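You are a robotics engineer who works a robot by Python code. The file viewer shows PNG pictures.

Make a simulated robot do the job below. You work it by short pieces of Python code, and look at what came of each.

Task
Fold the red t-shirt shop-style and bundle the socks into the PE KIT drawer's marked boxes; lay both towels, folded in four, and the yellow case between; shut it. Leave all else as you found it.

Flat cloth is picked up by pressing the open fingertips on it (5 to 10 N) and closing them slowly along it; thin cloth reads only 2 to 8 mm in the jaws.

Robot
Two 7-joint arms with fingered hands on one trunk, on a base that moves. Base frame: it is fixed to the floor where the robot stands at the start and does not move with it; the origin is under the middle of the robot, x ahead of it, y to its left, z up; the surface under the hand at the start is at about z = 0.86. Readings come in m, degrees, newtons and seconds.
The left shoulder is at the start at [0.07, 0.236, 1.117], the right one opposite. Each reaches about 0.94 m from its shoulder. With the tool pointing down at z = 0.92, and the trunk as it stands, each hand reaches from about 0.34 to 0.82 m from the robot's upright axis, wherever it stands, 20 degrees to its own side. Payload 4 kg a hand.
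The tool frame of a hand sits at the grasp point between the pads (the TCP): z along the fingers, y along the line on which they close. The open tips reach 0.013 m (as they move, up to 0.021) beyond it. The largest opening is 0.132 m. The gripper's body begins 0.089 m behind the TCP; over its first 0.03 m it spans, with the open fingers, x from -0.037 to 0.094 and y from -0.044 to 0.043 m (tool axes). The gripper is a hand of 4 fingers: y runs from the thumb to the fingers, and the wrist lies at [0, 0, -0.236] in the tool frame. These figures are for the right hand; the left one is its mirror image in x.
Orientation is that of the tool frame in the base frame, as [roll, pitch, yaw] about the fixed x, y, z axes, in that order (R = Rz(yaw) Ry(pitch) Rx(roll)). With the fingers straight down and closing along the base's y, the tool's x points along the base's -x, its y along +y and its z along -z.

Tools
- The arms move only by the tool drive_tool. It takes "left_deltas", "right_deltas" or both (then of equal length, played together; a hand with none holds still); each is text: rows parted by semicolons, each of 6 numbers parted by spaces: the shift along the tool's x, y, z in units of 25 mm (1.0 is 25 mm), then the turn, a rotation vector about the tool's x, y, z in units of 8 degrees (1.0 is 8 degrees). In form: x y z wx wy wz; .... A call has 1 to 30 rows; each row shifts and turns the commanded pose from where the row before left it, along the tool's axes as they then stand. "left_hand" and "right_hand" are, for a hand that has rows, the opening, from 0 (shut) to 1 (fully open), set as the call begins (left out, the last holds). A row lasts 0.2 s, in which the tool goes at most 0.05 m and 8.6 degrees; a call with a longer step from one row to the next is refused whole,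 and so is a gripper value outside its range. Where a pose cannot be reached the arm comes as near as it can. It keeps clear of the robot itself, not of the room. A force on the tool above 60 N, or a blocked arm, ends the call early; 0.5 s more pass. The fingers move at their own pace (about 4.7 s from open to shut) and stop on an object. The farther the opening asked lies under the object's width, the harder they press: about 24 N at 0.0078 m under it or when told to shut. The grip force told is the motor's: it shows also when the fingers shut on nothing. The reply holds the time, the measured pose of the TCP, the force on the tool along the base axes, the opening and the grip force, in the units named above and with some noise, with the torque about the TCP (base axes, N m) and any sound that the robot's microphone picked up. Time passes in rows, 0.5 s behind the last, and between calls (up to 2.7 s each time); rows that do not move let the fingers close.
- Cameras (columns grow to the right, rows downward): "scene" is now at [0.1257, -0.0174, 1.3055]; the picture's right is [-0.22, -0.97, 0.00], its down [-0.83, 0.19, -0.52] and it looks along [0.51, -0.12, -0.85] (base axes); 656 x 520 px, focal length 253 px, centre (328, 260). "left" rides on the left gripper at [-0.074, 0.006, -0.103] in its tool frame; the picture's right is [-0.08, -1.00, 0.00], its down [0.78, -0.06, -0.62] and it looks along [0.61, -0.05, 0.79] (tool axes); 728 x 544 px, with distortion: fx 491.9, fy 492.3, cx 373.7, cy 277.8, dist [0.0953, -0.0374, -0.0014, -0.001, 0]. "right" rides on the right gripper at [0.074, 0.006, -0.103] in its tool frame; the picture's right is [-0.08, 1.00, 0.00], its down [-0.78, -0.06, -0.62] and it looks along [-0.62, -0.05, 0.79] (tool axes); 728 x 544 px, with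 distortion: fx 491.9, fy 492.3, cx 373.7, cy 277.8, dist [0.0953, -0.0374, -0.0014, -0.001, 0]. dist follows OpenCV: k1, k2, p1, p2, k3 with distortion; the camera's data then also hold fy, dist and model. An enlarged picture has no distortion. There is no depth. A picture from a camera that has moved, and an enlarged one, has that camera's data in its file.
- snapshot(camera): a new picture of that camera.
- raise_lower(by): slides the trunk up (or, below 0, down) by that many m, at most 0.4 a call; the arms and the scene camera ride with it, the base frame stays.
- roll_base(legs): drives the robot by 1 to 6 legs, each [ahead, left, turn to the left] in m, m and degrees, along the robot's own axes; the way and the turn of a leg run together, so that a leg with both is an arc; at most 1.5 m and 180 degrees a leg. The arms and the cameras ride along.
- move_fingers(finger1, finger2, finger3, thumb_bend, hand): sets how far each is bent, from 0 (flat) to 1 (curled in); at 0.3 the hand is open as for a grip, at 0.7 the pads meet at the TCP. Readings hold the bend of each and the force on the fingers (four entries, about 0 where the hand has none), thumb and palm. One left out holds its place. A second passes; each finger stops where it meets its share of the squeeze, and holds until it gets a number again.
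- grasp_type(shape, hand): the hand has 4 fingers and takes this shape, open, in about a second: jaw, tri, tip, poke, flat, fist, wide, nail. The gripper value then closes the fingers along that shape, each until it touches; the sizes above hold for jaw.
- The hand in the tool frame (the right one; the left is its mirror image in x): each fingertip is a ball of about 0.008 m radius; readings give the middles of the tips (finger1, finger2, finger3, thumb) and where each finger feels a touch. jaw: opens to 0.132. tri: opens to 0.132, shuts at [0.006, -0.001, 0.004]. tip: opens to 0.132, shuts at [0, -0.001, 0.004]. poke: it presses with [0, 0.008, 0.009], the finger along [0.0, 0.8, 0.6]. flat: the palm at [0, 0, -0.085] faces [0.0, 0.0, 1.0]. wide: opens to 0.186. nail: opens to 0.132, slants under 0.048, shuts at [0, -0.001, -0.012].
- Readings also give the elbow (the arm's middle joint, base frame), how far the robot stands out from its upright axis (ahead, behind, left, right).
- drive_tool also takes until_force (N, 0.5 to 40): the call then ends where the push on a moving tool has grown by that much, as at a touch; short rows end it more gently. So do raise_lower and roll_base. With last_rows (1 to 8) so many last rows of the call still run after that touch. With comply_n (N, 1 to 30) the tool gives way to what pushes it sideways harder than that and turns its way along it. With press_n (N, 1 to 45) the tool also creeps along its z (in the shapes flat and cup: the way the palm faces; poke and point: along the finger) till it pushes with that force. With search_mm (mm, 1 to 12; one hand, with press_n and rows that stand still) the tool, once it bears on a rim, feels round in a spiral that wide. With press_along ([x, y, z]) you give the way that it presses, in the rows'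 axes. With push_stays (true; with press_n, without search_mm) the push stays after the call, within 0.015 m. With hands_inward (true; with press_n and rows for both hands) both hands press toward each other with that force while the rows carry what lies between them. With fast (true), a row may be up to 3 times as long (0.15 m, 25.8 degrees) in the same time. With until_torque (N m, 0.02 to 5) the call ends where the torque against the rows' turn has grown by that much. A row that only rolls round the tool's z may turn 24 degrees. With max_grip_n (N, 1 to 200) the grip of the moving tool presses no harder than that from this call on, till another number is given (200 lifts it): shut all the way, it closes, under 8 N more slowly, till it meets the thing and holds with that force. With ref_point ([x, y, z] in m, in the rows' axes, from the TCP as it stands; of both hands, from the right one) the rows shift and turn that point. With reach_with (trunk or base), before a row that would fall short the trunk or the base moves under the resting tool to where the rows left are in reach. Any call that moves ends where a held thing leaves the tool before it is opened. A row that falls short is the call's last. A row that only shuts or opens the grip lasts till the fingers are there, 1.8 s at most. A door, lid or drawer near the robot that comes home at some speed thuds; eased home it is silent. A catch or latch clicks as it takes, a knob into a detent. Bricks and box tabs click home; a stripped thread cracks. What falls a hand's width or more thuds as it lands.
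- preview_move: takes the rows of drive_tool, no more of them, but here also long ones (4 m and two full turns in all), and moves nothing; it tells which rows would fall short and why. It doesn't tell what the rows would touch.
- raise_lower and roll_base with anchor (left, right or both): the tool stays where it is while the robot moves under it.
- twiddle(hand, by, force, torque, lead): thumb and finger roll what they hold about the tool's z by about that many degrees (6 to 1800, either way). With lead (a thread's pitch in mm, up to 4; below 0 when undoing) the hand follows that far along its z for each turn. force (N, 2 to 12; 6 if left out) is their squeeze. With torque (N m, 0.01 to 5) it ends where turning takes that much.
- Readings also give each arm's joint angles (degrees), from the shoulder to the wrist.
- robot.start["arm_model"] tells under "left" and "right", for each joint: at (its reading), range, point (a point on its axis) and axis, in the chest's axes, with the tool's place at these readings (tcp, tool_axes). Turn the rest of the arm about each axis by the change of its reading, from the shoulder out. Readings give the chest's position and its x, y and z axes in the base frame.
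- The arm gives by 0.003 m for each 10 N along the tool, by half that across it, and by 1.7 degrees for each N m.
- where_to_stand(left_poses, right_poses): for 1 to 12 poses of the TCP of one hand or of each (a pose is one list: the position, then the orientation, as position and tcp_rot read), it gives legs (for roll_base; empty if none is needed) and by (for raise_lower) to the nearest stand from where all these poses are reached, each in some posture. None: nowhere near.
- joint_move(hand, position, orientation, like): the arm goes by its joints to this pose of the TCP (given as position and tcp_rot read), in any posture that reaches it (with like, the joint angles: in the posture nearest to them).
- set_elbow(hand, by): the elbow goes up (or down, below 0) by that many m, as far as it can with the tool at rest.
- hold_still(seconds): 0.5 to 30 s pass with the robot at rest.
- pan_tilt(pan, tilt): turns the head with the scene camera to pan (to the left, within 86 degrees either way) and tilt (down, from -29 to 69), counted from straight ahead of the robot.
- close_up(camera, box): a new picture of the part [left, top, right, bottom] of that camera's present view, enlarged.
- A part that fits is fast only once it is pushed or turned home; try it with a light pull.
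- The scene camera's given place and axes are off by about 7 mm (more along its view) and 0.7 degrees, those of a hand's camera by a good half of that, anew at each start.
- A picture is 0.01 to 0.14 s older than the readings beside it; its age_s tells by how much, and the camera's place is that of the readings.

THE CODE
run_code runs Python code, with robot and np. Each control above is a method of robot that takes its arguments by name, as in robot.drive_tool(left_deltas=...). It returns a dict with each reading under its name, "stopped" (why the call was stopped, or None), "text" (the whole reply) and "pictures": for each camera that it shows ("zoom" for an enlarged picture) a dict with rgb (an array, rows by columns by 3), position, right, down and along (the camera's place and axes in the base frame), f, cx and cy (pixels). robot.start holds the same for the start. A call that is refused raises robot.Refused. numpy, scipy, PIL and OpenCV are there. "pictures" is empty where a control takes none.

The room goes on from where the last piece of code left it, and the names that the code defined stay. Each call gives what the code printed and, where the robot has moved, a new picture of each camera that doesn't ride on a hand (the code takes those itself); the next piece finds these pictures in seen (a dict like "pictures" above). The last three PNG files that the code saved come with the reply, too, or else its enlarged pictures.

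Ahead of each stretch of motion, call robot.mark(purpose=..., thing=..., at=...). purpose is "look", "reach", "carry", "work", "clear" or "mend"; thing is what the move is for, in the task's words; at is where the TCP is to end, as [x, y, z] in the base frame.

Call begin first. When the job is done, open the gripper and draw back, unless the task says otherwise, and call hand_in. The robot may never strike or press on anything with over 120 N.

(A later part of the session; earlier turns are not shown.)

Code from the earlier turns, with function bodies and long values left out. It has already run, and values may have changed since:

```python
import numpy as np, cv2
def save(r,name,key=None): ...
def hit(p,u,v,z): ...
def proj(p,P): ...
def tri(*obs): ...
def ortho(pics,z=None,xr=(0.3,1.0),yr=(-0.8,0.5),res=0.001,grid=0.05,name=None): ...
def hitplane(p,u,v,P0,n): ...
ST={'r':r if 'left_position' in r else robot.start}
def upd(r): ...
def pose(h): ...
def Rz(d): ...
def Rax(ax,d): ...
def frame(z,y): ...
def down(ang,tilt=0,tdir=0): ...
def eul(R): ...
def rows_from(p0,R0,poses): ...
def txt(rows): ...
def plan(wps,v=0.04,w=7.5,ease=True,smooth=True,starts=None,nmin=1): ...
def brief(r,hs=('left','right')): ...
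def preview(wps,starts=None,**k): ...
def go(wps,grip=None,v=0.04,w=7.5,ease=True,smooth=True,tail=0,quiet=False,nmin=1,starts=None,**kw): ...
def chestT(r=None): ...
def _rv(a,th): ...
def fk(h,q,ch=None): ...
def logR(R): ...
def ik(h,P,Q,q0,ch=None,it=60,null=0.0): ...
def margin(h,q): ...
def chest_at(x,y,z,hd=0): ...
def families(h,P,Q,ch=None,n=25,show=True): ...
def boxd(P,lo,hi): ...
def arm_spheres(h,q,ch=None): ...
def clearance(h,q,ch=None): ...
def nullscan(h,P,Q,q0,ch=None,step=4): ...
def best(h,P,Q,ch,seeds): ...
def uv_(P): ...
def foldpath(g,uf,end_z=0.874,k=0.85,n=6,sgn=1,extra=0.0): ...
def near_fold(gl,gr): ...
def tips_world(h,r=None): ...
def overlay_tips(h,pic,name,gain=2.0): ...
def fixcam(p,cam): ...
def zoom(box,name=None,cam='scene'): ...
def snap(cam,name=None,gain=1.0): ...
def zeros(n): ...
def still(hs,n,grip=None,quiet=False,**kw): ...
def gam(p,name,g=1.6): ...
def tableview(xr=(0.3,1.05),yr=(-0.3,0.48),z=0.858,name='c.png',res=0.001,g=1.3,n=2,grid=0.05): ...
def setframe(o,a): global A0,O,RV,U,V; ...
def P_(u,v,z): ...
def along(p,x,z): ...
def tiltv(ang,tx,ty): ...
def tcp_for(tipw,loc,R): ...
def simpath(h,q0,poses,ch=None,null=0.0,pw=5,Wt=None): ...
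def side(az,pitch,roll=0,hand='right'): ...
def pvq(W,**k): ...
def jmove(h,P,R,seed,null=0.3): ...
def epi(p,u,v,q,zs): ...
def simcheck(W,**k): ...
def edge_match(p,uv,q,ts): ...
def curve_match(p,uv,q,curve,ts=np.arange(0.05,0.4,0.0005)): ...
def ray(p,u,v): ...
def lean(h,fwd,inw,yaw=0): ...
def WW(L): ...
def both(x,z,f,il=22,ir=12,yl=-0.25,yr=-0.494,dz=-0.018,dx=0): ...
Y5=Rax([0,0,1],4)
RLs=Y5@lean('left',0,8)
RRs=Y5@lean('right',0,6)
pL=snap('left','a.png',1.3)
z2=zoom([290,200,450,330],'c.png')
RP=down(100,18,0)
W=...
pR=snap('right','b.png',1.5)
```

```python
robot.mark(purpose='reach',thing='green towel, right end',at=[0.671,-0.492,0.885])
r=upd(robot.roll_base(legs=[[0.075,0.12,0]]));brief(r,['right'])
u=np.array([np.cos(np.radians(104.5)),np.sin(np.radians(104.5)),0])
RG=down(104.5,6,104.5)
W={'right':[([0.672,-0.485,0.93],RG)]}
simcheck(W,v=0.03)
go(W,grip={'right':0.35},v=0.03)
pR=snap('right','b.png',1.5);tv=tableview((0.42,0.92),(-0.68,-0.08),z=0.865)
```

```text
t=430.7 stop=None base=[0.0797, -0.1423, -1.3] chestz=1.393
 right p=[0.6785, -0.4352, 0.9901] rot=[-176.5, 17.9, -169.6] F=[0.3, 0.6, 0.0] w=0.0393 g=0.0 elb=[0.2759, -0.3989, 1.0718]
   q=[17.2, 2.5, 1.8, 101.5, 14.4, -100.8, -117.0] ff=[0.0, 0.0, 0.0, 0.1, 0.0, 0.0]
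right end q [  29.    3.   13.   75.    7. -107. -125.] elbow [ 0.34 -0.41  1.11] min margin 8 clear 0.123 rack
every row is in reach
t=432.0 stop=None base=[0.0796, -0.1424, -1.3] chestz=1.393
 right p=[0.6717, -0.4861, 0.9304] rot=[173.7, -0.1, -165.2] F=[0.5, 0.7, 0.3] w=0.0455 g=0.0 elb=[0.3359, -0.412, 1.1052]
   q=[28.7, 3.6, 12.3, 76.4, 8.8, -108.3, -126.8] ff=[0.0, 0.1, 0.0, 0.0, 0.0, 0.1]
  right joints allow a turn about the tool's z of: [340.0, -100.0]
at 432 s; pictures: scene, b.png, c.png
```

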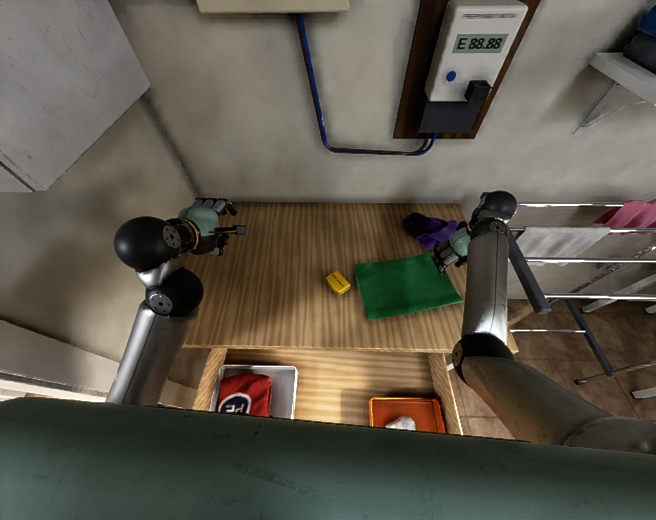

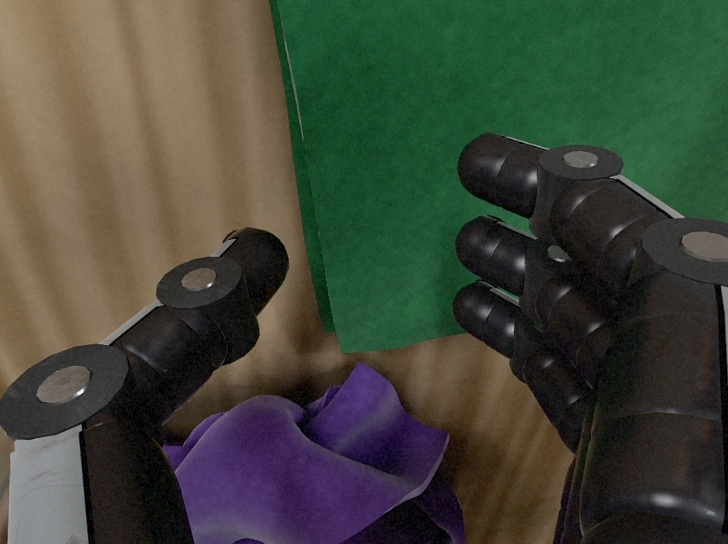

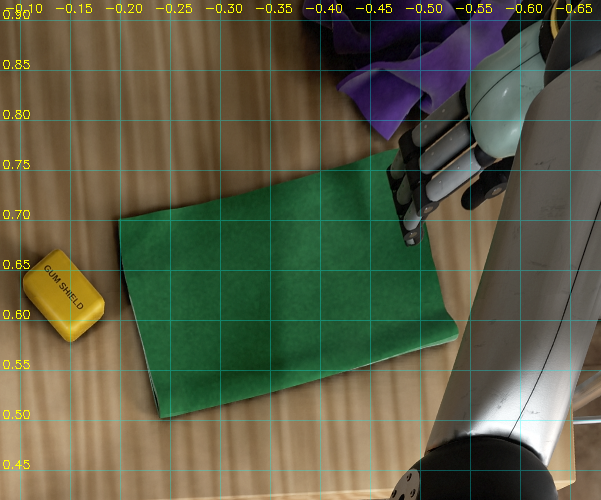

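```python
for uv,z in (((270,0),0.863),((291,130),0.863),((308,260),0.863),((325,332),0.863),((277,0),0.869),((304,140),0.869),((326,280),0.869),((342,352),0.869),((470,335),0.869)):
    print(uv,np.round(hit(pR,*uv,z),4))
print(tips_world('right'))
```

```text
(270, 0) [ 0.6283 -0.5175  0.863 ]
(291, 130) [ 0.6657 -0.5089  0.863 ]
(308, 260) [ 0.7197 -0.4979  0.863 ]
(325, 332) [ 0.76  -0.486  0.863]
(277, 0) [ 0.627  -0.5154  0.869 ]
(304, 140) [ 0.6662 -0.5045  0.869 ]
(326, 280) [ 0.7249 -0.49    0.869 ]
(342, 352) [ 0.7666 -0.4773  0.869 ]
(470, 335) [ 0.7511 -0.418   0.869 ]
[[ 0.6417 -0.4615  0.9296]
 [ 0.6641 -0.4555  0.9291]
 [ 0.6859 -0.4505  0.9289]
 [ 0.6802 -0.5167  0.9232]]
at 432 s; pictures: none, as the robot has not moved
```

```python
robot.mark(purpose='reach',thing='green towel, right end',at=[0.669,-0.489,0.877])
go({'right':[([0.669,-0.489,0.881],RG)]},v=0.02,quiet=True)
still(['right'],5,press_n=6)
still(['right'],8,grip=0,press_n=6)
pR=snap('right','b.png',1.5);print(tips_world('right'))
```

```text
t=434.3 stop=None base=[0.0796, -0.1424, -1.4] chestz=1.393
 right p=[0.6695, -0.4886, 0.8764] rot=[174.4, 0.2, -165.8] F=[-0.4, 0.3, 6.0] w=0.0458 g=0.0 elb=[0.3279, -0.4089, 1.099]
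   q=[27.1, 2.8, 13.7, 70.3, 7.7, -99.8, -126.5] ff=[0.0, 0.0, 0.0, 0.0, 2.8, 0.0]
  left_mean force: [-0.49, 3.81, -0.32] | right_mean force: [0.21, 0.28, 3.24] | right_touch: [-, -, -, [0.0025, -0.0357, 0.0146]] | right joints allow a turn about the tool's z of: [360.0, -120.0]
t=438.6 stop=None base=[0.0796, -0.1424, -1.3] chestz=1.393
 right p=[0.6697, -0.4877, 0.8775] rot=[174.3, 0.3, -165.8] F=[0.6, 0.8, 7.5] w=0.0021 g=23.7 elb=[0.328, -0.4081, 1.099]
   q=[27.1, 2.8, 13.8, 70.5, 7.7, -100.0, -126.5] ff=[0.0, 0.1, 0.0, 0.0, 0.0, 0.0]
  left_mean force: [-0.36, 3.83, -0.33] | right_mean force: [0.43, 1.62, 5.68] | right joints allow a turn about the tool's z of: [360.0, -120.0]
[[ 0.6456 -0.4877  0.8746]
 [ 0.6666 -0.4742  0.8739]
 [ 0.6909 -0.4771  0.8745]
 [ 0.6718 -0.4951  0.873 ]]
at 439 s; pictures: scene, b.png
```

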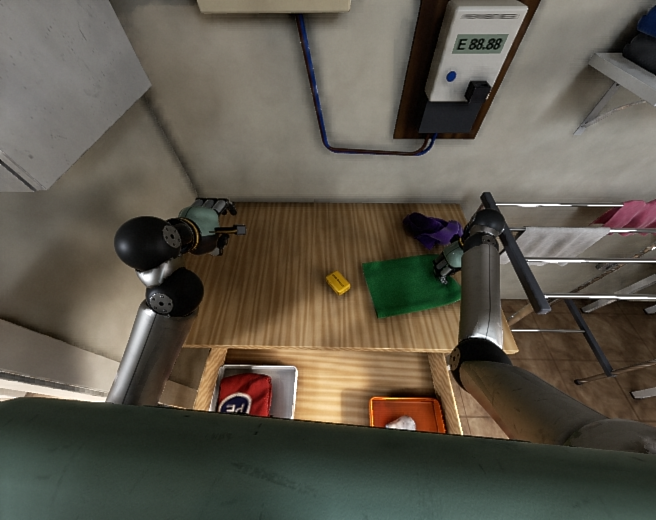

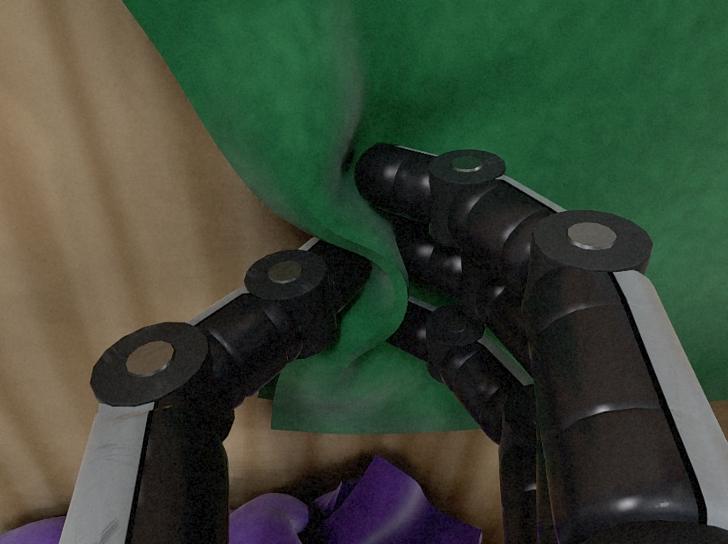

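```python
z1=zoom([200,140,480,440],'a.png','right');gam(z1,'a.png',1.9)
tv=tableview((0.42,0.92),(-0.68,-0.08),z=0.866)
```

```text
at 439 s; pictures: a.png, c.png
```

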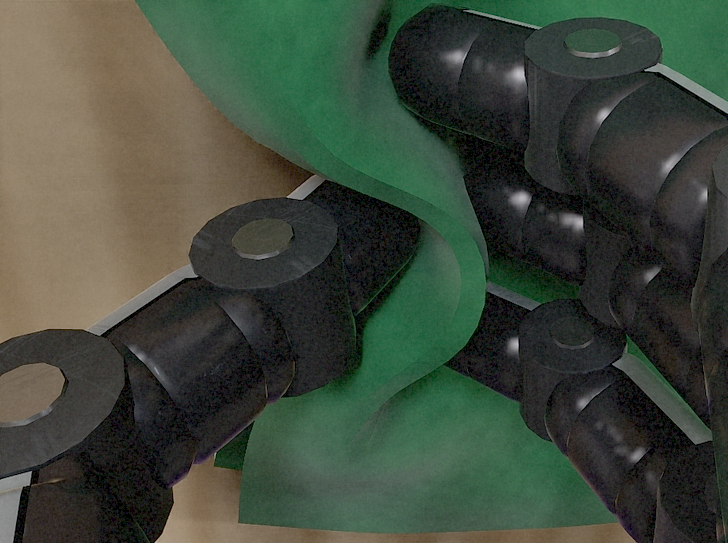

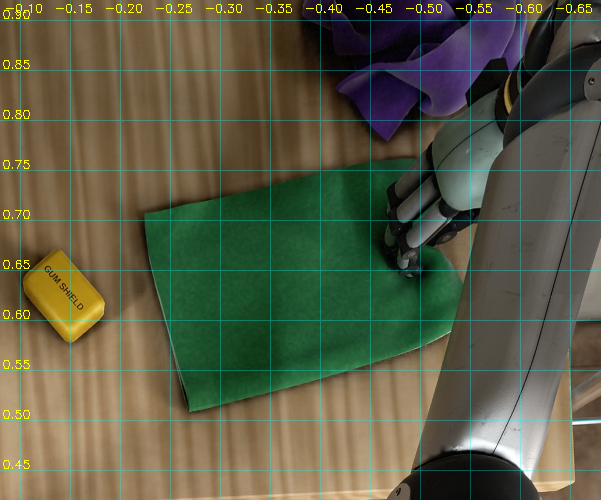

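```python
az=103;u=np.array([np.cos(np.radians(az)),np.sin(np.radians(az)),0]);M0=np.array([0.6095,-0.2475,0.861])
def SP(s,h):return M0-u*s+np.array([0,0,h])
W={'right':[(SP(0.235,0.045),down(az,8,az-40)),(SP(0.19,0.088),down(az,10,20)),(SP(0.13,0.102),down(az,12,0)),(SP(0.075,0.078),down(az,8,-20))]}
simcheck(W,v=0.02)
W2={'right':W['right']+[(SP(0.036,0.036),down(az,3,-60))]}
simcheck(W2,v=0.02)
robot.mark(purpose='work',thing='green towel: second fold',at=SP(0.036,0.036).tolist())
go(W,v=0.02)
pR=snap('right','b.png',1.5);z2=zoom([330,220,480,340],'a.png');gam(z2,'a.png',1.5)
```

```text
right end q [  15.    2.  -15.   98.    7. -106.  -96.] elbow [ 0.26 -0.39  1.07] min margin 9 clear 0.114 rack
every row is in reach
right end q [  17.   -1.  -18.   89.    7. -104.  -94.] elbow [ 0.27 -0.37  1.07] min margin 9 clear 0.114 rack
every row is in reach
t=441.3 stop=None base=[0.0796, -0.1424, -1.4] chestz=1.393
 right p=[0.626, -0.3202, 0.9361] rot=[-175.7, 6.7, -166.8] F=[0.5, 0.8, 0.2] w=0.0018 g=24.2 elb=[0.2588, -0.3929, 1.0649]
   q=[14.6, 3.1, -16.5, 98.9, 9.7, -105.6, -97.7] ff=[0.0, 0.1, 0.1, 0.0, 0.0, 0.1]
  right joints allow a turn about the tool's z of: [310.0, -100.0]
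at 441 s; pictures: scene, b.png, a.png
```

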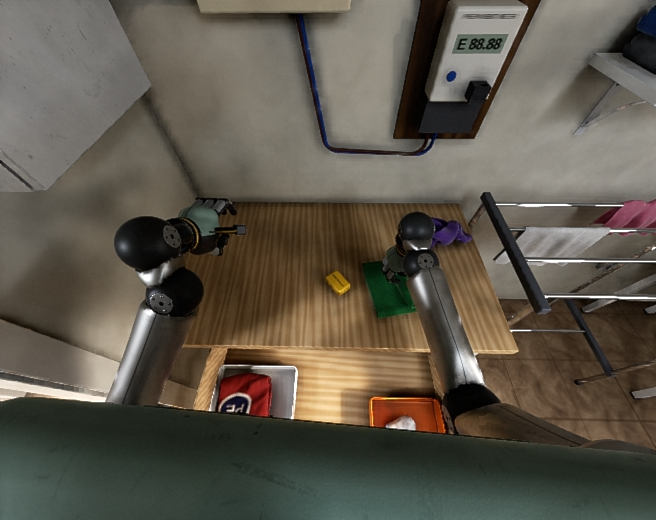

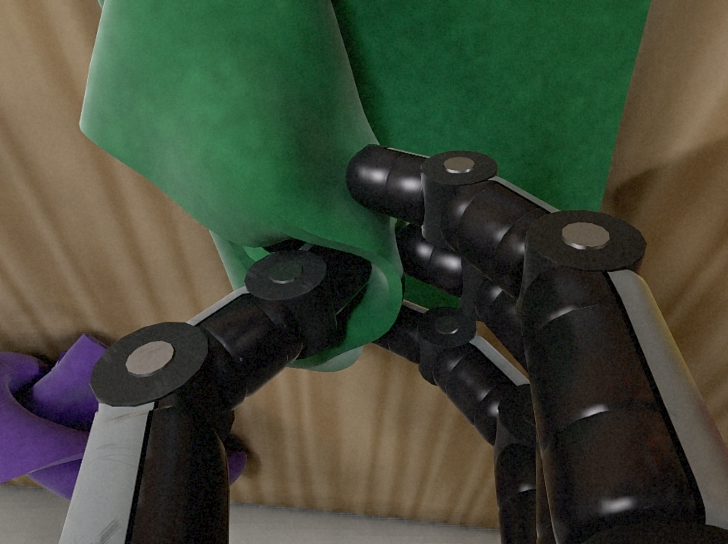

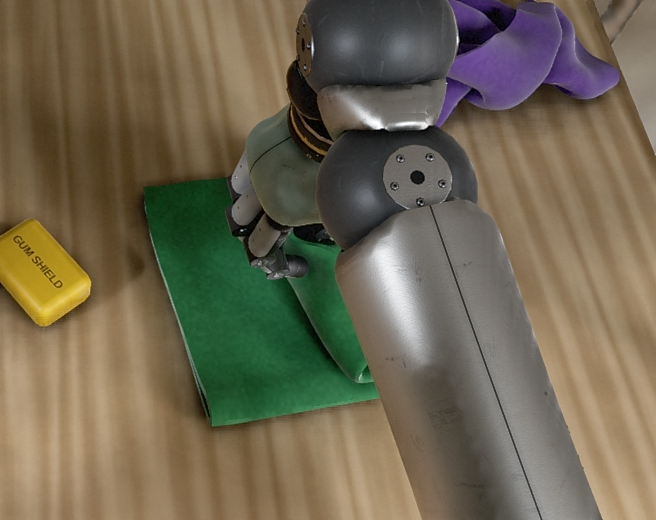

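```python
r=upd(robot.move_fingers(finger1=0.6,finger3=0.6,finger2=0.8,thumb_bend=0.8,hand='right'));brief(r,['right'])
pR=snap('right','b.png',1.5);z2=zoom([330,220,480,340],'a.png');gam(z2,'a.png',1.5);pL=snap('left','c.png',1.2)
```

```text
t=442.5 stop=None base=[0.0796, -0.1424, -1.3] chestz=1.393
 right p=[0.626, -0.3203, 0.9361] rot=[-175.8, 6.7, -166.7] F=[0.6, 0.8, 0.3] w=0.0231 g=0.1 elb=[0.259, -0.3919, 1.0651]
   q=[14.5, 3.0, -16.3, 99.0, 9.7, -105.5, -97.9] ff=[0.0, 0.0, 0.0, 0.1, 0.0, 0.0]
  left_mean force: [-0.5, 3.66, -0.05] | right_mean force: [0.64, 0.74, 0.21]
at 443 s; pictures: scene, b.png, a.png, c.png
```

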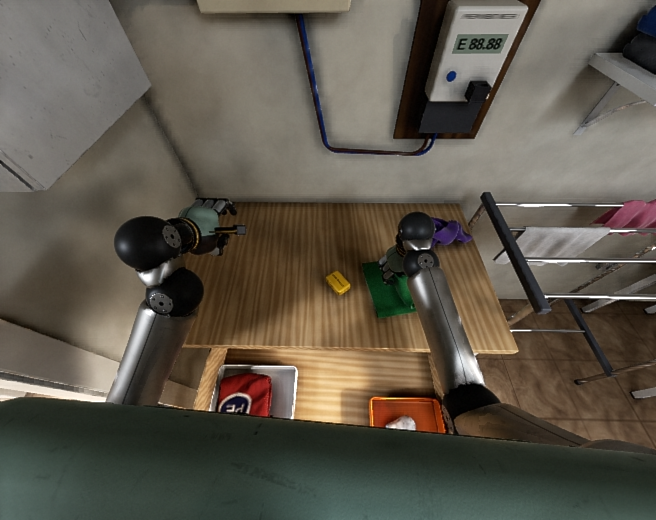

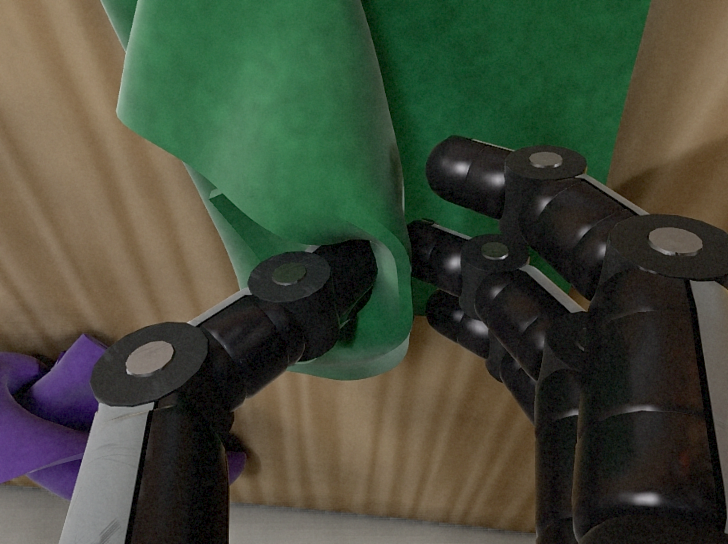

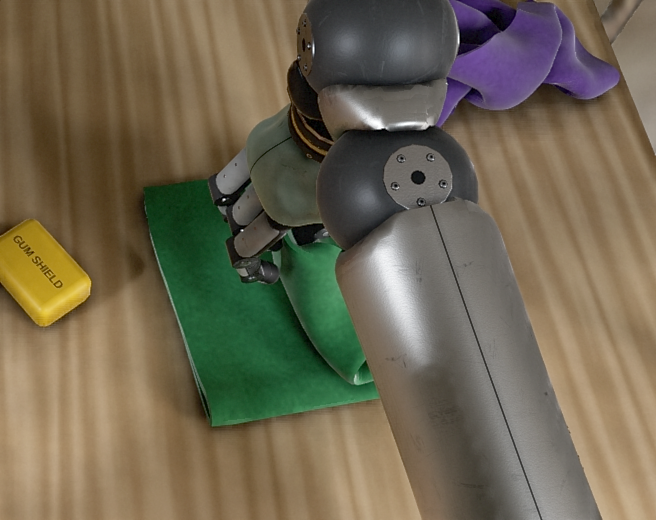

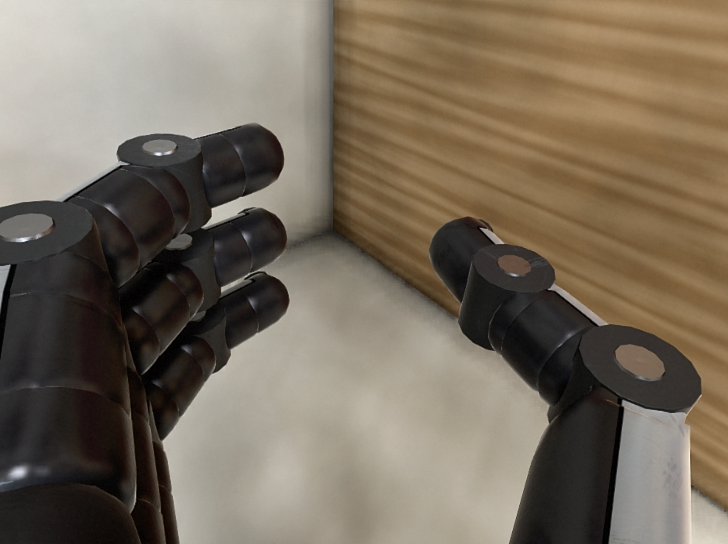

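```python
pr,Rr=pose('right');qr=np.array(ST['r']['right_joint angles'])
o,d=ray(pR,118,115)
for t in np.arange(0.06,0.17,0.015):
    X=o+d*t;print(np.round(X,3),round(np.linalg.norm(X-pr),3))
for tilt in (20,35,50,65):
  for s,h in ((0.05,0.05),):
    R=down(az,tilt,az-180)
    print(tilt,pvq({'right':[(SP(s,h),R)]},v=0.02,w=5))
    for by in (-0.142,0.0,0.08):
        q,e,pts=ik('right',SP(s,h),R,qr,ch=chest_at(0.08,by,1.393,-1.3),null=0.2,it=100);print('   ',by,np.round(q),round(e,3),np.round(pts[3],2))
```

```text
[ 0.567 -0.353  0.982] 0.081
[ 0.575 -0.359  0.97 ] 0.073
[ 0.582 -0.365  0.958] 0.067
[ 0.589 -0.371  0.947] 0.064
[ 0.596 -0.378  0.935] 0.065
[ 0.603 -0.384  0.924] 0.069
[ 0.611 -0.39   0.912] 0.075
[ 0.618 -0.396  0.9  ] 0.084
20 every row is in reach
    -0.142 [  24.    8.  -37.   88.    4. -109.  -76.] 0.0 [ 0.3  -0.41  1.09]
    0.0 [  16.   15.  -19.   94.   -2. -105.  -87.] 0.0 [ 0.26 -0.32  1.08]
    0.08 [  14.   17.   -7.   93.   -9. -101.  -92.] 0.0 [ 0.25 -0.26  1.08]
35 every row is in reach
    -0.142 [  32.   10.  -54.   82.    2. -113.  -64.] 0.0 [ 0.34 -0.42  1.11]
    0.0 [  23.   24.  -41.   92.   -0. -107.  -73.] 0.0 [ 0.29 -0.37  1.1 ]
    0.08 [  18.   29.  -31.   93.   -2. -102.  -78.] 0.0 [ 0.26 -0.32  1.11]
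50 right hand would fall short: row 10 (row 10: joint 6 at its end (1 is at the shoulder); short by 0.003 m and 4.0 degrees; the last pose is in reach with the trunk moved by 0.05 m; with reach_with the robot looks for a place from w
    -0.142 [  37.    8.  -65.   72.   -9. -115.  -48.] 0.01 [ 0.36 -0.4   1.12]
    0.0 [  33.   26.  -62.   86.   -2. -111.  -59.] 0.0 [ 0.33 -0.37  1.13]
    0.08 [  30.   35.  -56.   89.   -2. -105.  -63.] 0.0 [ 0.3  -0.34  1.14]
65 right hand would fall short: row 10, 11, 12, 13 (row 10: joint 6 at its end (1 is at the shoulder); short by 0.002 m and 4.0 degrees; the last pose is in reach with the trunk moved by 0.05 m; with reach_with the robot looks for a 
    -0.142 [  42.    0.  -77.   54.  -10. -115.  -41.] 0.024 [ 0.38 -0.36  1.14]
    0.0 [  42.   23.  -80.   76.    0. -115.  -51.] 0.006 [ 0.37 -0.35  1.15]
    0.08 [  39.   32.  -75.   81.   -6. -111.  -48.] 0.0 [ 0.34 -0.32  1.16]
at 444 s; pictures: scene
```

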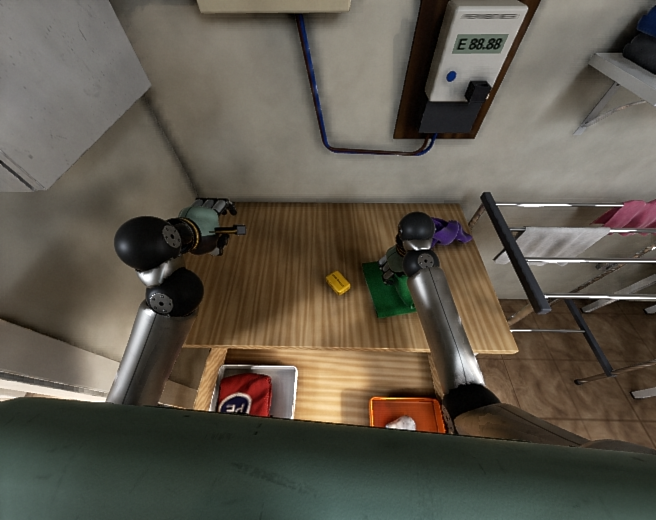

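```python
W={'right':[(SP(0.05,0.06),down(az,22,az-180)),(SP(0.028,0.034),down(az,38,az-180))]}
simcheck(W,v=0.02,w=6)
robot.mark(purpose='work',thing='green towel: second fold',at=SP(0.028,0.034).tolist())
go(W,v=0.02,w=6)
pR=snap('right','b.png',1.5);z2=zoom([330,220,480,340],'a.png');gam(z2,'a.png',1.5);print(tips_world('right'))
```

```text
right end q [  34.    8.  -61.   76.    7. -112.  -63.] elbow [ 0.35 -0.4   1.11] min margin 3 clear 0.265 rack
every row is in reach
t=445.9 stop=None base=[0.0796, -0.1424, -1.4] chestz=1.393
 right p=[0.6159, -0.2746, 0.895] rot=[-141.9, -0.4, -167.2] F=[0.5, 0.1, 0.7] w=0.0234 g=0.1 elb=[0.349, -0.4051, 1.113]
   q=[33.9, 7.9, -61.3, 76.7, 6.2, -112.7, -62.1] ff=[0.0, 0.0, 0.0, 0.1, 0.0, 0.0]
  right joints allow a turn about the tool's z of: [260.0, -140.0]
[[ 0.5901 -0.2641  0.8764]
 [ 0.6145 -0.2673  0.8828]
 [ 0.6345 -0.254   0.8761]
 [ 0.6163 -0.28    0.899 ]]
at 446 s; pictures: scene, b.png, a.png
```

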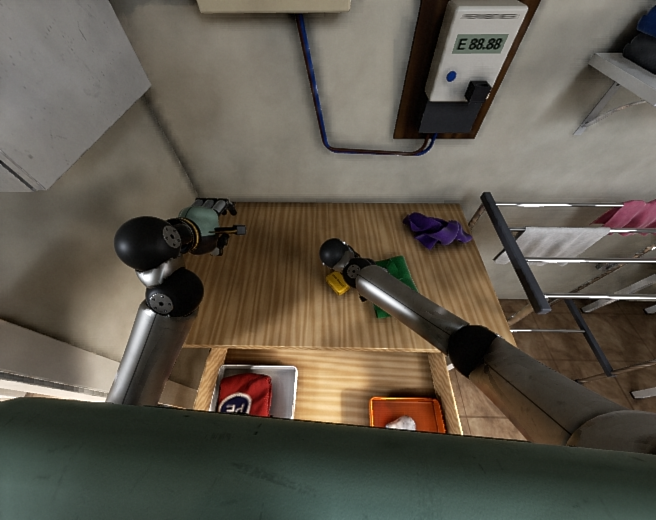

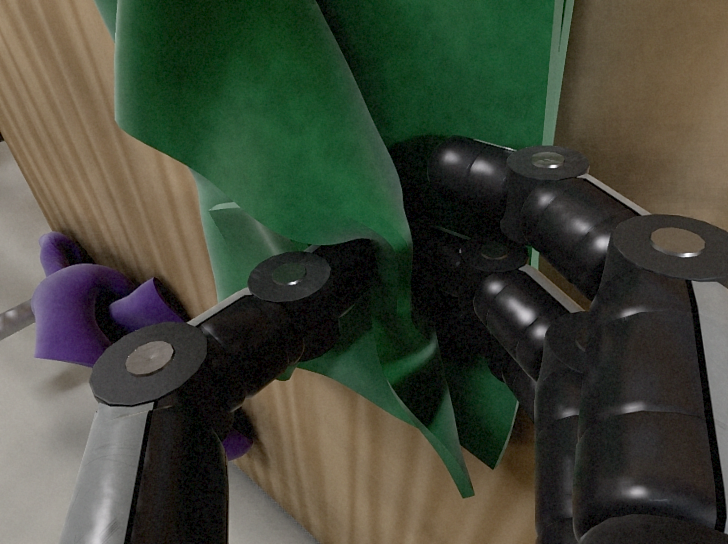

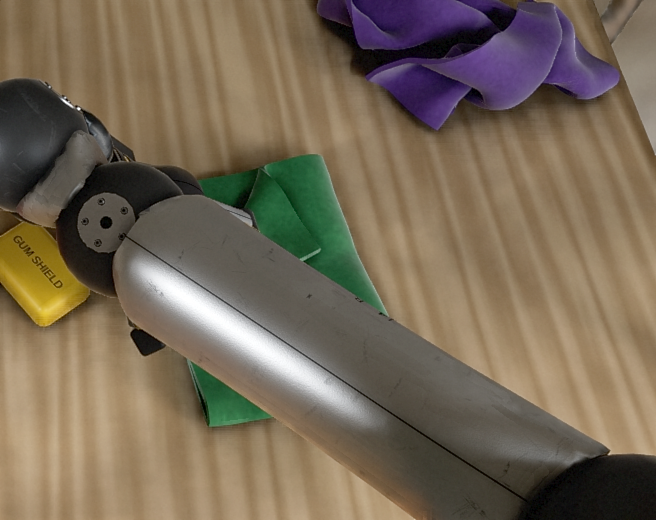

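```python
W={'right':[(SP(0.012,0.038),down(az,22,az-180)),(SP(-0.005,0.045),down(az-10,10,az-170)),(SP(0.0,0.10)+np.array([0,0,0]),down(az-50,14,0)),(SP(0.04,0.13),down(az-90,22,0))]}
simcheck(W,v=0.02,w=7.5)
robot.mark(purpose='clear',thing='green towel',at=SP(0.04,0.13).tolist())
r=go({'right':W['right'][:2]},grip={'right':0.3},v=0.008,w=4)
if r['stopped']:r=go({'right':W['right'][1:2]},v=0.01,w=5)
r=go({'right':W['right'][2:]},v=0.03,w=7.5)
pR=snap('right','b.png',1.5);z2=zoom([330,220,480,340],'a.png');gam(z2,'a.png',1.5)
```

```text
right end q [  15.   13.  -35.  112.   41. -101.  -18.] elbow [ 0.26 -0.44  1.07] min margin 4 clear 0.272 rack
every row is in reach
t=448.4 stop=None base=[0.0796, -0.1424, -1.3] chestz=1.394
 right p=[0.6079, -0.2429, 0.9059] rot=[-170.7, 3.6, -176.6] F=[0.3, 0.8, -0.1] w=0.0403 g=0.1 elb=[0.2871, -0.388, 1.0761]
   q=[20.1, 3.8, -35.9, 90.2, 16.4, -106.6, -77.0] ff=[0.1, 0.0, 0.0, 0.1, 0.0, 0.0]
  right joints allow a turn about the tool's z of: [280.0, -130.0]
t=451.4 stop=None base=[0.0796, -0.1424, -1.3] chestz=1.393
 right p=[0.6185, -0.2866, 0.9908] rot=[158.7, 5.1, 101.9] F=[0.5, 1.0, -0.1] w=0.0403 g=0.0 elb=[0.2669, -0.458, 1.0771]
   q=[17.6, 15.7, -39.2, 112.2, 47.5, -102.7, -20.0] ff=[0.1, 0.0, 0.0, 0.1, 0.1, 0.0]
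  right joints allow a turn about the tool's z of: [210.0, -200.0]
at 451 s; pictures: scene, b.png, a.png
```

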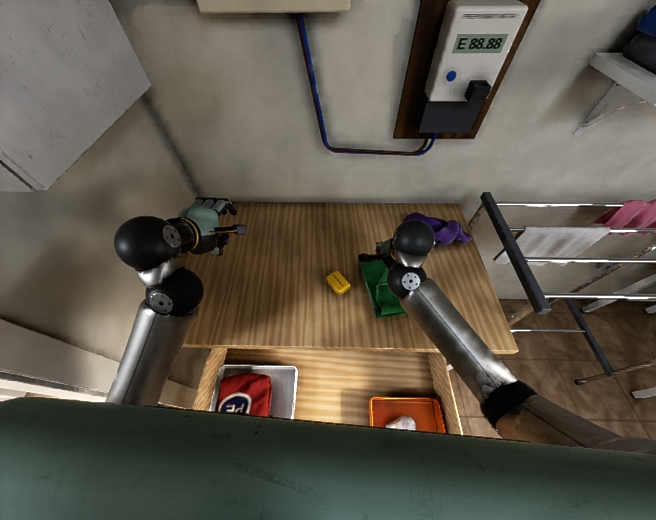

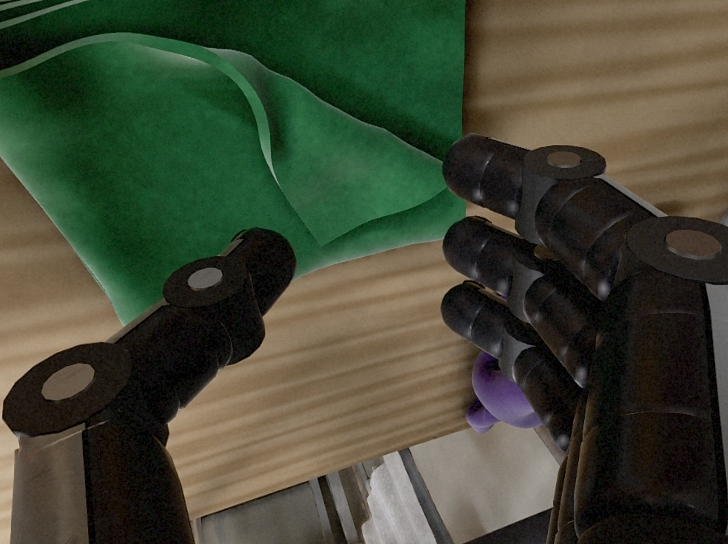

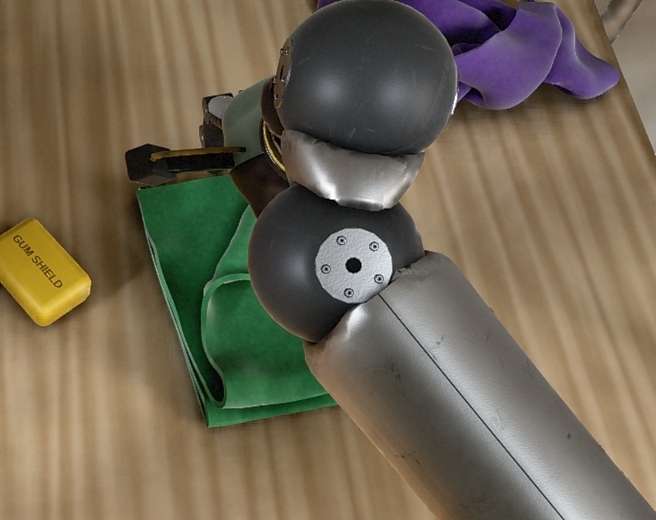

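```python
edge=[(222,405),(218,380),(205,345),(203,305),(210,283),(228,276),(250,278)]
for uv in [(5,74),(60,50),(110,35),(160,42),(210,52),(245,85),(262,125)]:
    print(uv,curve_match(pR,uv,z2,edge,ts=np.arange(0.1,0.4,0.0005)))
for uv,z in (((322,245),0.878),((270,165),0.88),((445,165),0.878),((350,112),0.882),((240,52),0.886),((465,240),0.872),((465,5),0.872),((125,322),0.872),((300,278),0.872),((0,160),0.875)):
    print(uv,np.round(hit(pR,*uv,z),3))
for uv,z in (((137,189),0.87),((207,427),0.865),((222,407),0.88),((338,405),0.87)):print(uv,np.round(hit(z2,*uv,z),3))
z3=zoom([355,245,415,325],'c.png');gam(z3,'c.png',1.6)
```

```text
(5, 74) (array([ 0.5499, -0.25  ,  0.9699]), np.float64(0.16268290608815125))
(60, 50) (array([ 0.5561, -0.2538,  0.9421]), np.float64(0.08461000422449935))
(110, 35) (array([ 0.5619, -0.2913,  0.791 ]), np.float64(0.027383528511967813))
(160, 42) (array([ 0.5785, -0.2598,  0.9088]), np.float64(0.13011403143827807))
(210, 52) (array([ 0.5936, -0.2643,  0.8999]), np.float64(0.1564800255917082))
(245, 85) (array([ 0.6039, -0.2732,  0.9033]), np.float64(0.12274171235169382))
(262, 125) (array([ 0.6113, -0.2905,  0.8956]), np.float64(0.15402895123476562))
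(322, 245) [ 0.647 -0.364  0.878]
(270, 165) [ 0.618 -0.315  0.88 ]
(445, 165) [ 0.711 -0.32   0.878]
(350, 112) [ 0.652 -0.291  0.882]
(240, 52) [ 0.606 -0.268  0.886]
(465, 240) [ 0.744 -0.376  0.872]
(465, 5) [ 0.704 -0.249  0.872]
(125, 322) [ 0.549 -0.404  0.872]
(300, 278) [ 0.638 -0.39   0.872]
(0, 160) [ 0.522 -0.313  0.875]
(137, 189) [ 0.701 -0.219  0.87 ]
(207, 427) [ 0.508 -0.266  0.865]
(222, 407) [ 0.517 -0.275  0.88 ]
(338, 405) [ 0.528 -0.357  0.87 ]
at 451 s; pictures: c.png
```

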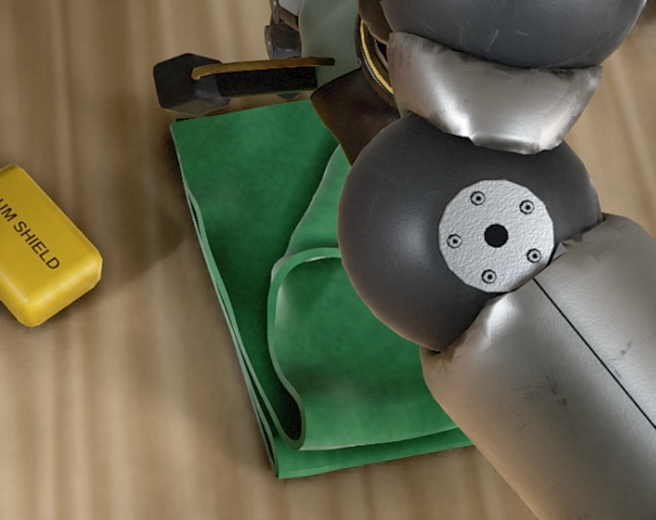

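```python
RS=down(16,22,16)
def thumb_tcp(T,R,op):
    return np.array(T)-R@np.array([0,-(0.010+0.066*op),0.006 if op<0.9 else 0.004])
op=0.9
pts=[(0.575,-0.295,0.915),(0.585,-0.292,0.890),(0.63,-0.281,0.889),(0.69,-0.258,0.888),(0.725,-0.243,0.888),(0.735,-0.24,0.92)]
W={'right':[(thumb_tcp(p,RS,op),RS) for p in pts]}
simcheck(W,v=0.02)
robot.mark(purpose='mend',thing='green towel: turned-back corner',at=W['right'][4][0].tolist())
go({'right':W['right'][:1]},grip={'right':op},v=0.012,tail=4)
print(tips_world('right'))
pR=snap('right','b.png',1.5)
```

```text
right end q [ 35. -15.  -8.  64.  28. -78. -32.] elbow [ 0.36 -0.29  1.14] min margin 7 clear 0.199 back
every row is in reach
t=453.5 stop=None base=[0.0796, -0.1424, -1.3] chestz=1.393
 right p=[0.6362, -0.277, 0.9441] rot=[158.0, 0.0, 106.1] F=[0.5, 0.7, 0.4] w=0.1191 g=0.0 elb=[0.231, -0.3691, 1.0559]
   q=[9.8, -0.2, -22.1, 104.4, 45.0, -92.1, -39.5] ff=[0.1, 0.0, 0.0, 0.0, 0.1, 0.0]
  left_mean force: [-0.68, 3.78, -0.12] | right_mean force: [0.79, 0.85, 0.23] | right joints allow a turn about the tool's z of: [240.0, -200.0]
[[ 0.6912 -0.2375  0.9631]
 [ 0.698  -0.2597  0.9645]
 [ 0.7039 -0.2811  0.9646]
 [ 0.5756 -0.2949  0.914 ]]
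at 454 s; pictures: scene, b.png
```

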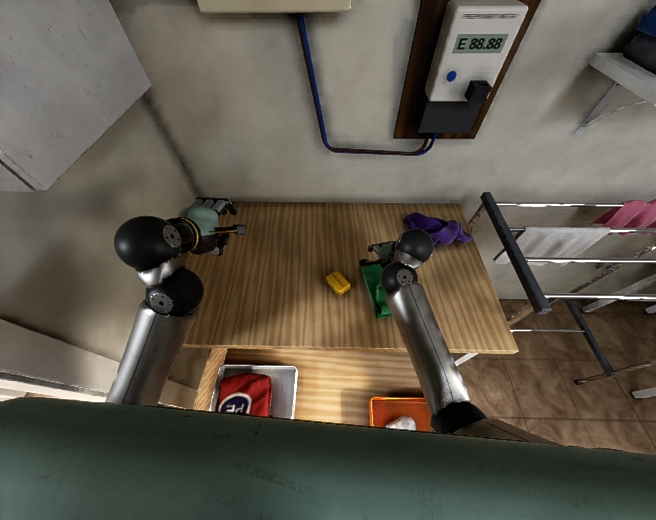

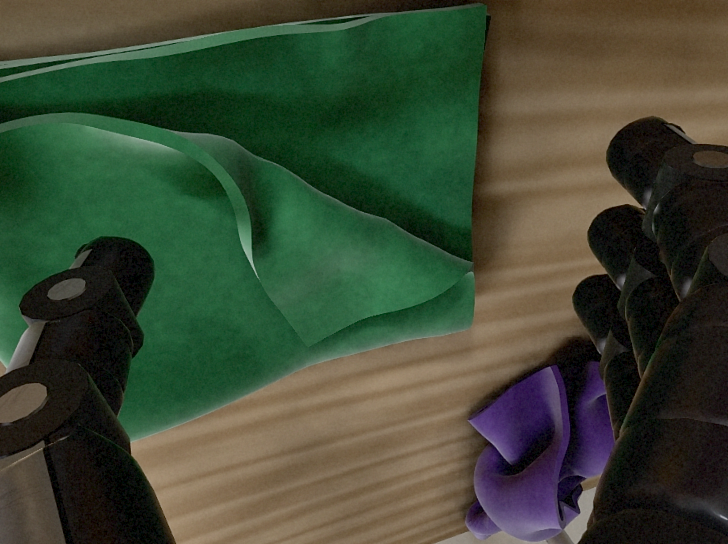

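```python
print(hit(pR,200,200,0.877),hit(pR,225,180,0.897),hit(pR,310,347,0.878),hit(pR,485,5,0.874))
pts=[(0.583,-0.286,0.890),(0.63,-0.276,0.888),(0.69,-0.255,0.888),(0.725,-0.241,0.888),(0.74,-0.237,0.915)]
W={'right':[(thumb_tcp(p,RS,op),RS) for p in pts]}
go(W,v=0.014)
pR=snap('right','b.png',1.5);z3=zoom([345,235,435,335],'c.png');gam(z3,'c.png',1.6)
```

```text
[ 0.6019 -0.2916  0.877 ] [ 0.6068 -0.2755  0.897 ] [ 0.6489 -0.3642  0.878 ] [ 0.6962 -0.2198  0.874 ]
t=458.4 stop=None base=[0.0796, -0.1424, -1.3] chestz=1.393
 right p=[0.8007, -0.2185, 0.9458] rot=[157.9, -0.2, 106.2] F=[0.8, 0.9, 0.0] w=0.1191 g=0.1 elb=[0.3629, -0.325, 1.1288]
   q=[34.4, -9.0, -10.6, 65.8, -1.7, -78.9, -2.0] ff=[0.0, 0.1, 0.0, 0.0, 0.0, 0.0]
  right joints allow a turn about the tool's z of: [60.0, -320.0]
at 458 s; pictures: scene, b.png, c.png
```

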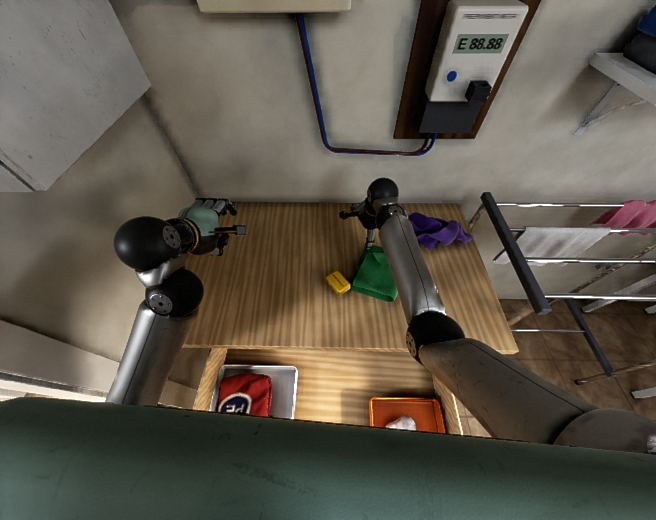

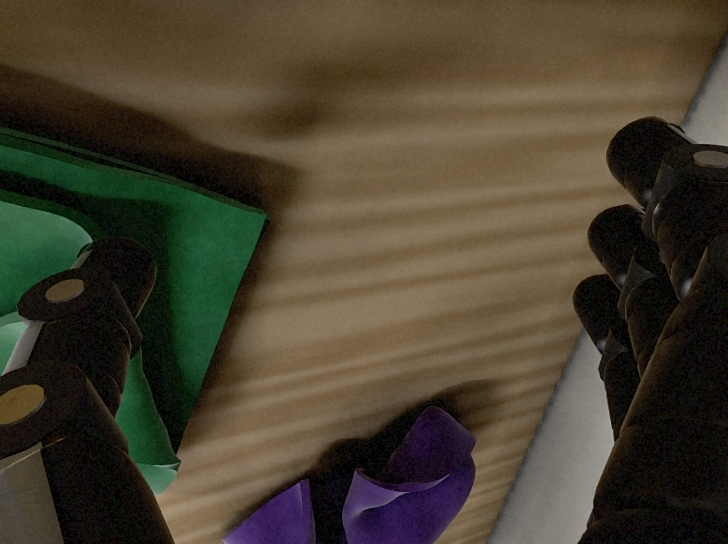

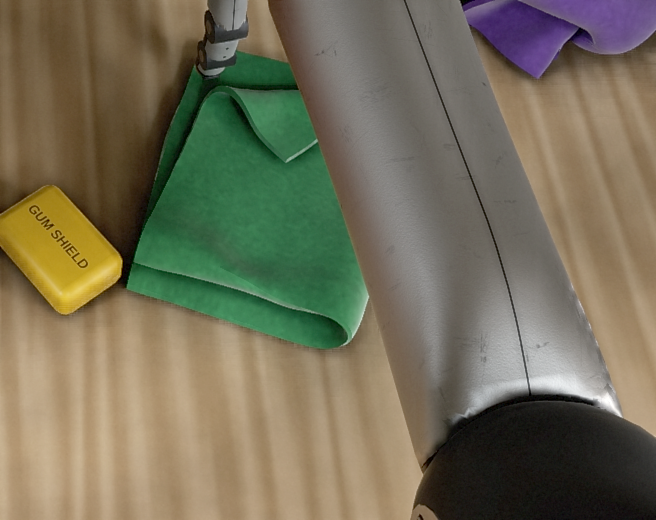

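```python
RG=down(73,12,20)
W={'right':[([0.76,-0.27,0.98],down(35,20,16)),([0.655,-0.385,0.965],RG)]}
simcheck(W,v=0.03)
robot.mark(purpose='reach',thing='green towel, folded',at=[0.64,-0.34,0.885])
go(W,grip={'right':0.45},v=0.03)
pR=snap('right','b.png',1.5);z3=zoom([335,235,435,325],'c.png');gam(z3,'c.png',1.6)
```

```text
right end q [  20.  -11.   19.   97.  -35. -106.  -57.] elbow [ 0.29 -0.32  1.08] min margin 9 clear 0.200 back
every row is in reach
t=460.5 stop=None base=[0.0796, -0.1424, -1.3] chestz=1.393
 right p=[0.6537, -0.3865, 0.965] rot=[172.6, 9.6, 162.2] F=[0.5, 0.8, -0.2] w=0.0593 g=0.0 elb=[0.284, -0.3249, 1.0787]
   q=[19.0, -11.2, 18.3, 98.6, -33.0, -106.2, -58.6] ff=[0.1, 0.1, 0.1, 0.0, 0.0, 0.1]
  right joints allow a turn about the tool's z of: [290.0, 0.0]
at 461 s; pictures: scene, b.png, c.png
```

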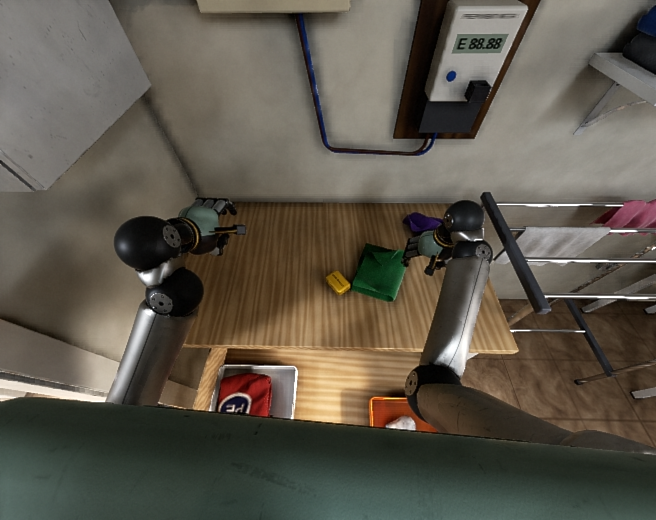

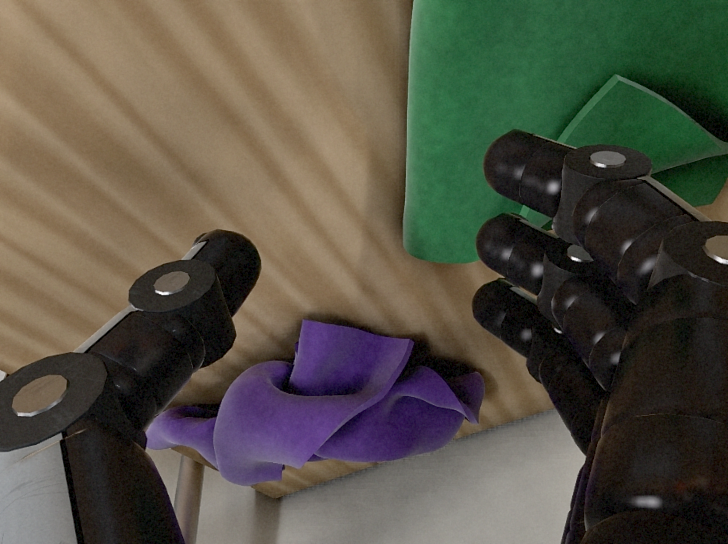

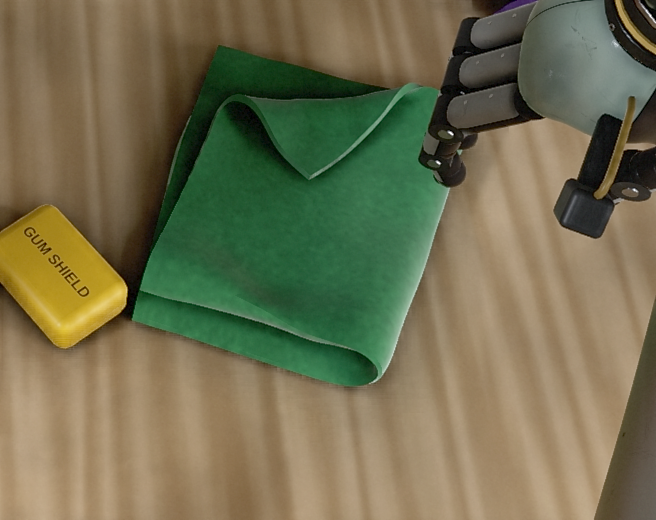

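```python
print('corner',tri((pR,617,76),(z3,310,179)))
e1=[(310,179),(285,152),(265,120),(250,100),(232,96),(220,108)]
e2=[(310,179),(340,160),(370,125),(395,97),(412,84)]
for uv in [(650,90),(680,108),(705,132),(725,148)]:print(uv,curve_match(pR,uv,z3,e1,ts=np.arange(0.1,0.4,0.0005)))
for uv in [(595,97),(570,125),(520,220)]:print(uv,curve_match(pR,uv,z3,e2,ts=np.arange(0.1,0.4,0.0005)))
for uv,z in (((219,46),0.872),((133,320),0.863),((141,291),0.88),((382,375),0.872),((450,185),0.875),((410,280),0.875)):print(uv,np.round(hit(z3,*uv,z),3))
for uv,z in (((412,0),0.874),((406,130),0.874),((404,245),0.874)):print(uv,np.round(hit(pR,*uv,z),3))
```

```text
corner (array([ 0.6896, -0.288 ,  0.8808]), [0.0007, 0.0007])
(650, 90) (array([ 0.7001, -0.277 ,  0.8839]), np.float64(0.1904474566832634))
(680, 108) (array([ 0.7091, -0.2685,  0.8898]), np.float64(0.33460558123394823))
(705, 132) (array([ 0.7508, -0.241 ,  0.8648]), np.float64(0.15087981215330196))
(725, 148) (array([ 0.7325, -0.2527,  0.8959]), np.float64(0.3903050871536894))
(595, 97) (array([ 0.6954, -0.2961,  0.8809]), np.float64(0.404311848614442))
(570, 125) (array([ 0.7033, -0.3063,  0.8812]), np.float64(0.5134423732036905))
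(520, 220) (array([ 0.7377, -0.3341,  0.8888]), np.float64(0.6012176972621871))
(219, 46) [ 0.791 -0.238  0.872]
(133, 320) [ 0.599 -0.188  0.863]
(141, 291) [ 0.609 -0.191  0.88 ]
(382, 375) [ 0.57  -0.321  0.872]
(450, 185) [ 0.694 -0.37   0.875]
(410, 280) [ 0.628 -0.341  0.875]
(412, 0) [ 0.635 -0.352  0.874]
(406, 130) [ 0.68  -0.368  0.874]
(404, 245) [ 0.741 -0.389  0.874]
at 461 s; pictures: none, as the robot has not moved
```

```python
az=-16;RG=down(az,11,az);op=0.34
u=np.array([np.cos(np.radians(az)),np.sin(np.radians(az)),0])
Tb=np.array([0.578,-0.257,0.869])-0.013*u
PG=thumb_tcp(Tb,RG,op);print(PG)
W={'right':[([0.615,-0.31,0.955],down(25,14,0)),(PG+[0,0,0.04],RG)]}
simcheck(W,v=0.03)
robot.mark(purpose='reach',thing='green towel, folded',at=PG.tolist())
go(W,grip={'right':op},v=0.03)
pR=snap('right','b.png',1.5);print(tips_world('right'))
```

```text
[ 0.595  -0.2619  0.8811]
right end q [  11.    5.  -27.  102.    9. -102.   32.] elbow [ 0.24 -0.39  1.06] min margin 10 clear 0.237 rack
every row is in reach
t=463.7 stop=None base=[0.0796, -0.1424, -1.3] chestz=1.393
 right p=[0.5951, -0.2622, 0.9209] rot=[169.0, 0.1, 73.9] F=[0.7, 0.9, 0.4] w=0.0445 g=0.0 elb=[0.2339, -0.395, 1.0571]
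   q=[10.6, 4.4, -25.9, 102.9, 6.1, -102.1, 34.5] ff=[0.0, 0.1, 0.0, 0.1, 0.0, 0.0]
  right joints allow a turn about the tool's z of: [180.0, -150.0]
[[ 0.6317 -0.2487  0.9216]
 [ 0.6237 -0.2709  0.9221]
 [ 0.6181 -0.2924  0.9225]
 [ 0.565  -0.2538  0.9103]]
at 464 s; pictures: scene, b.png
```

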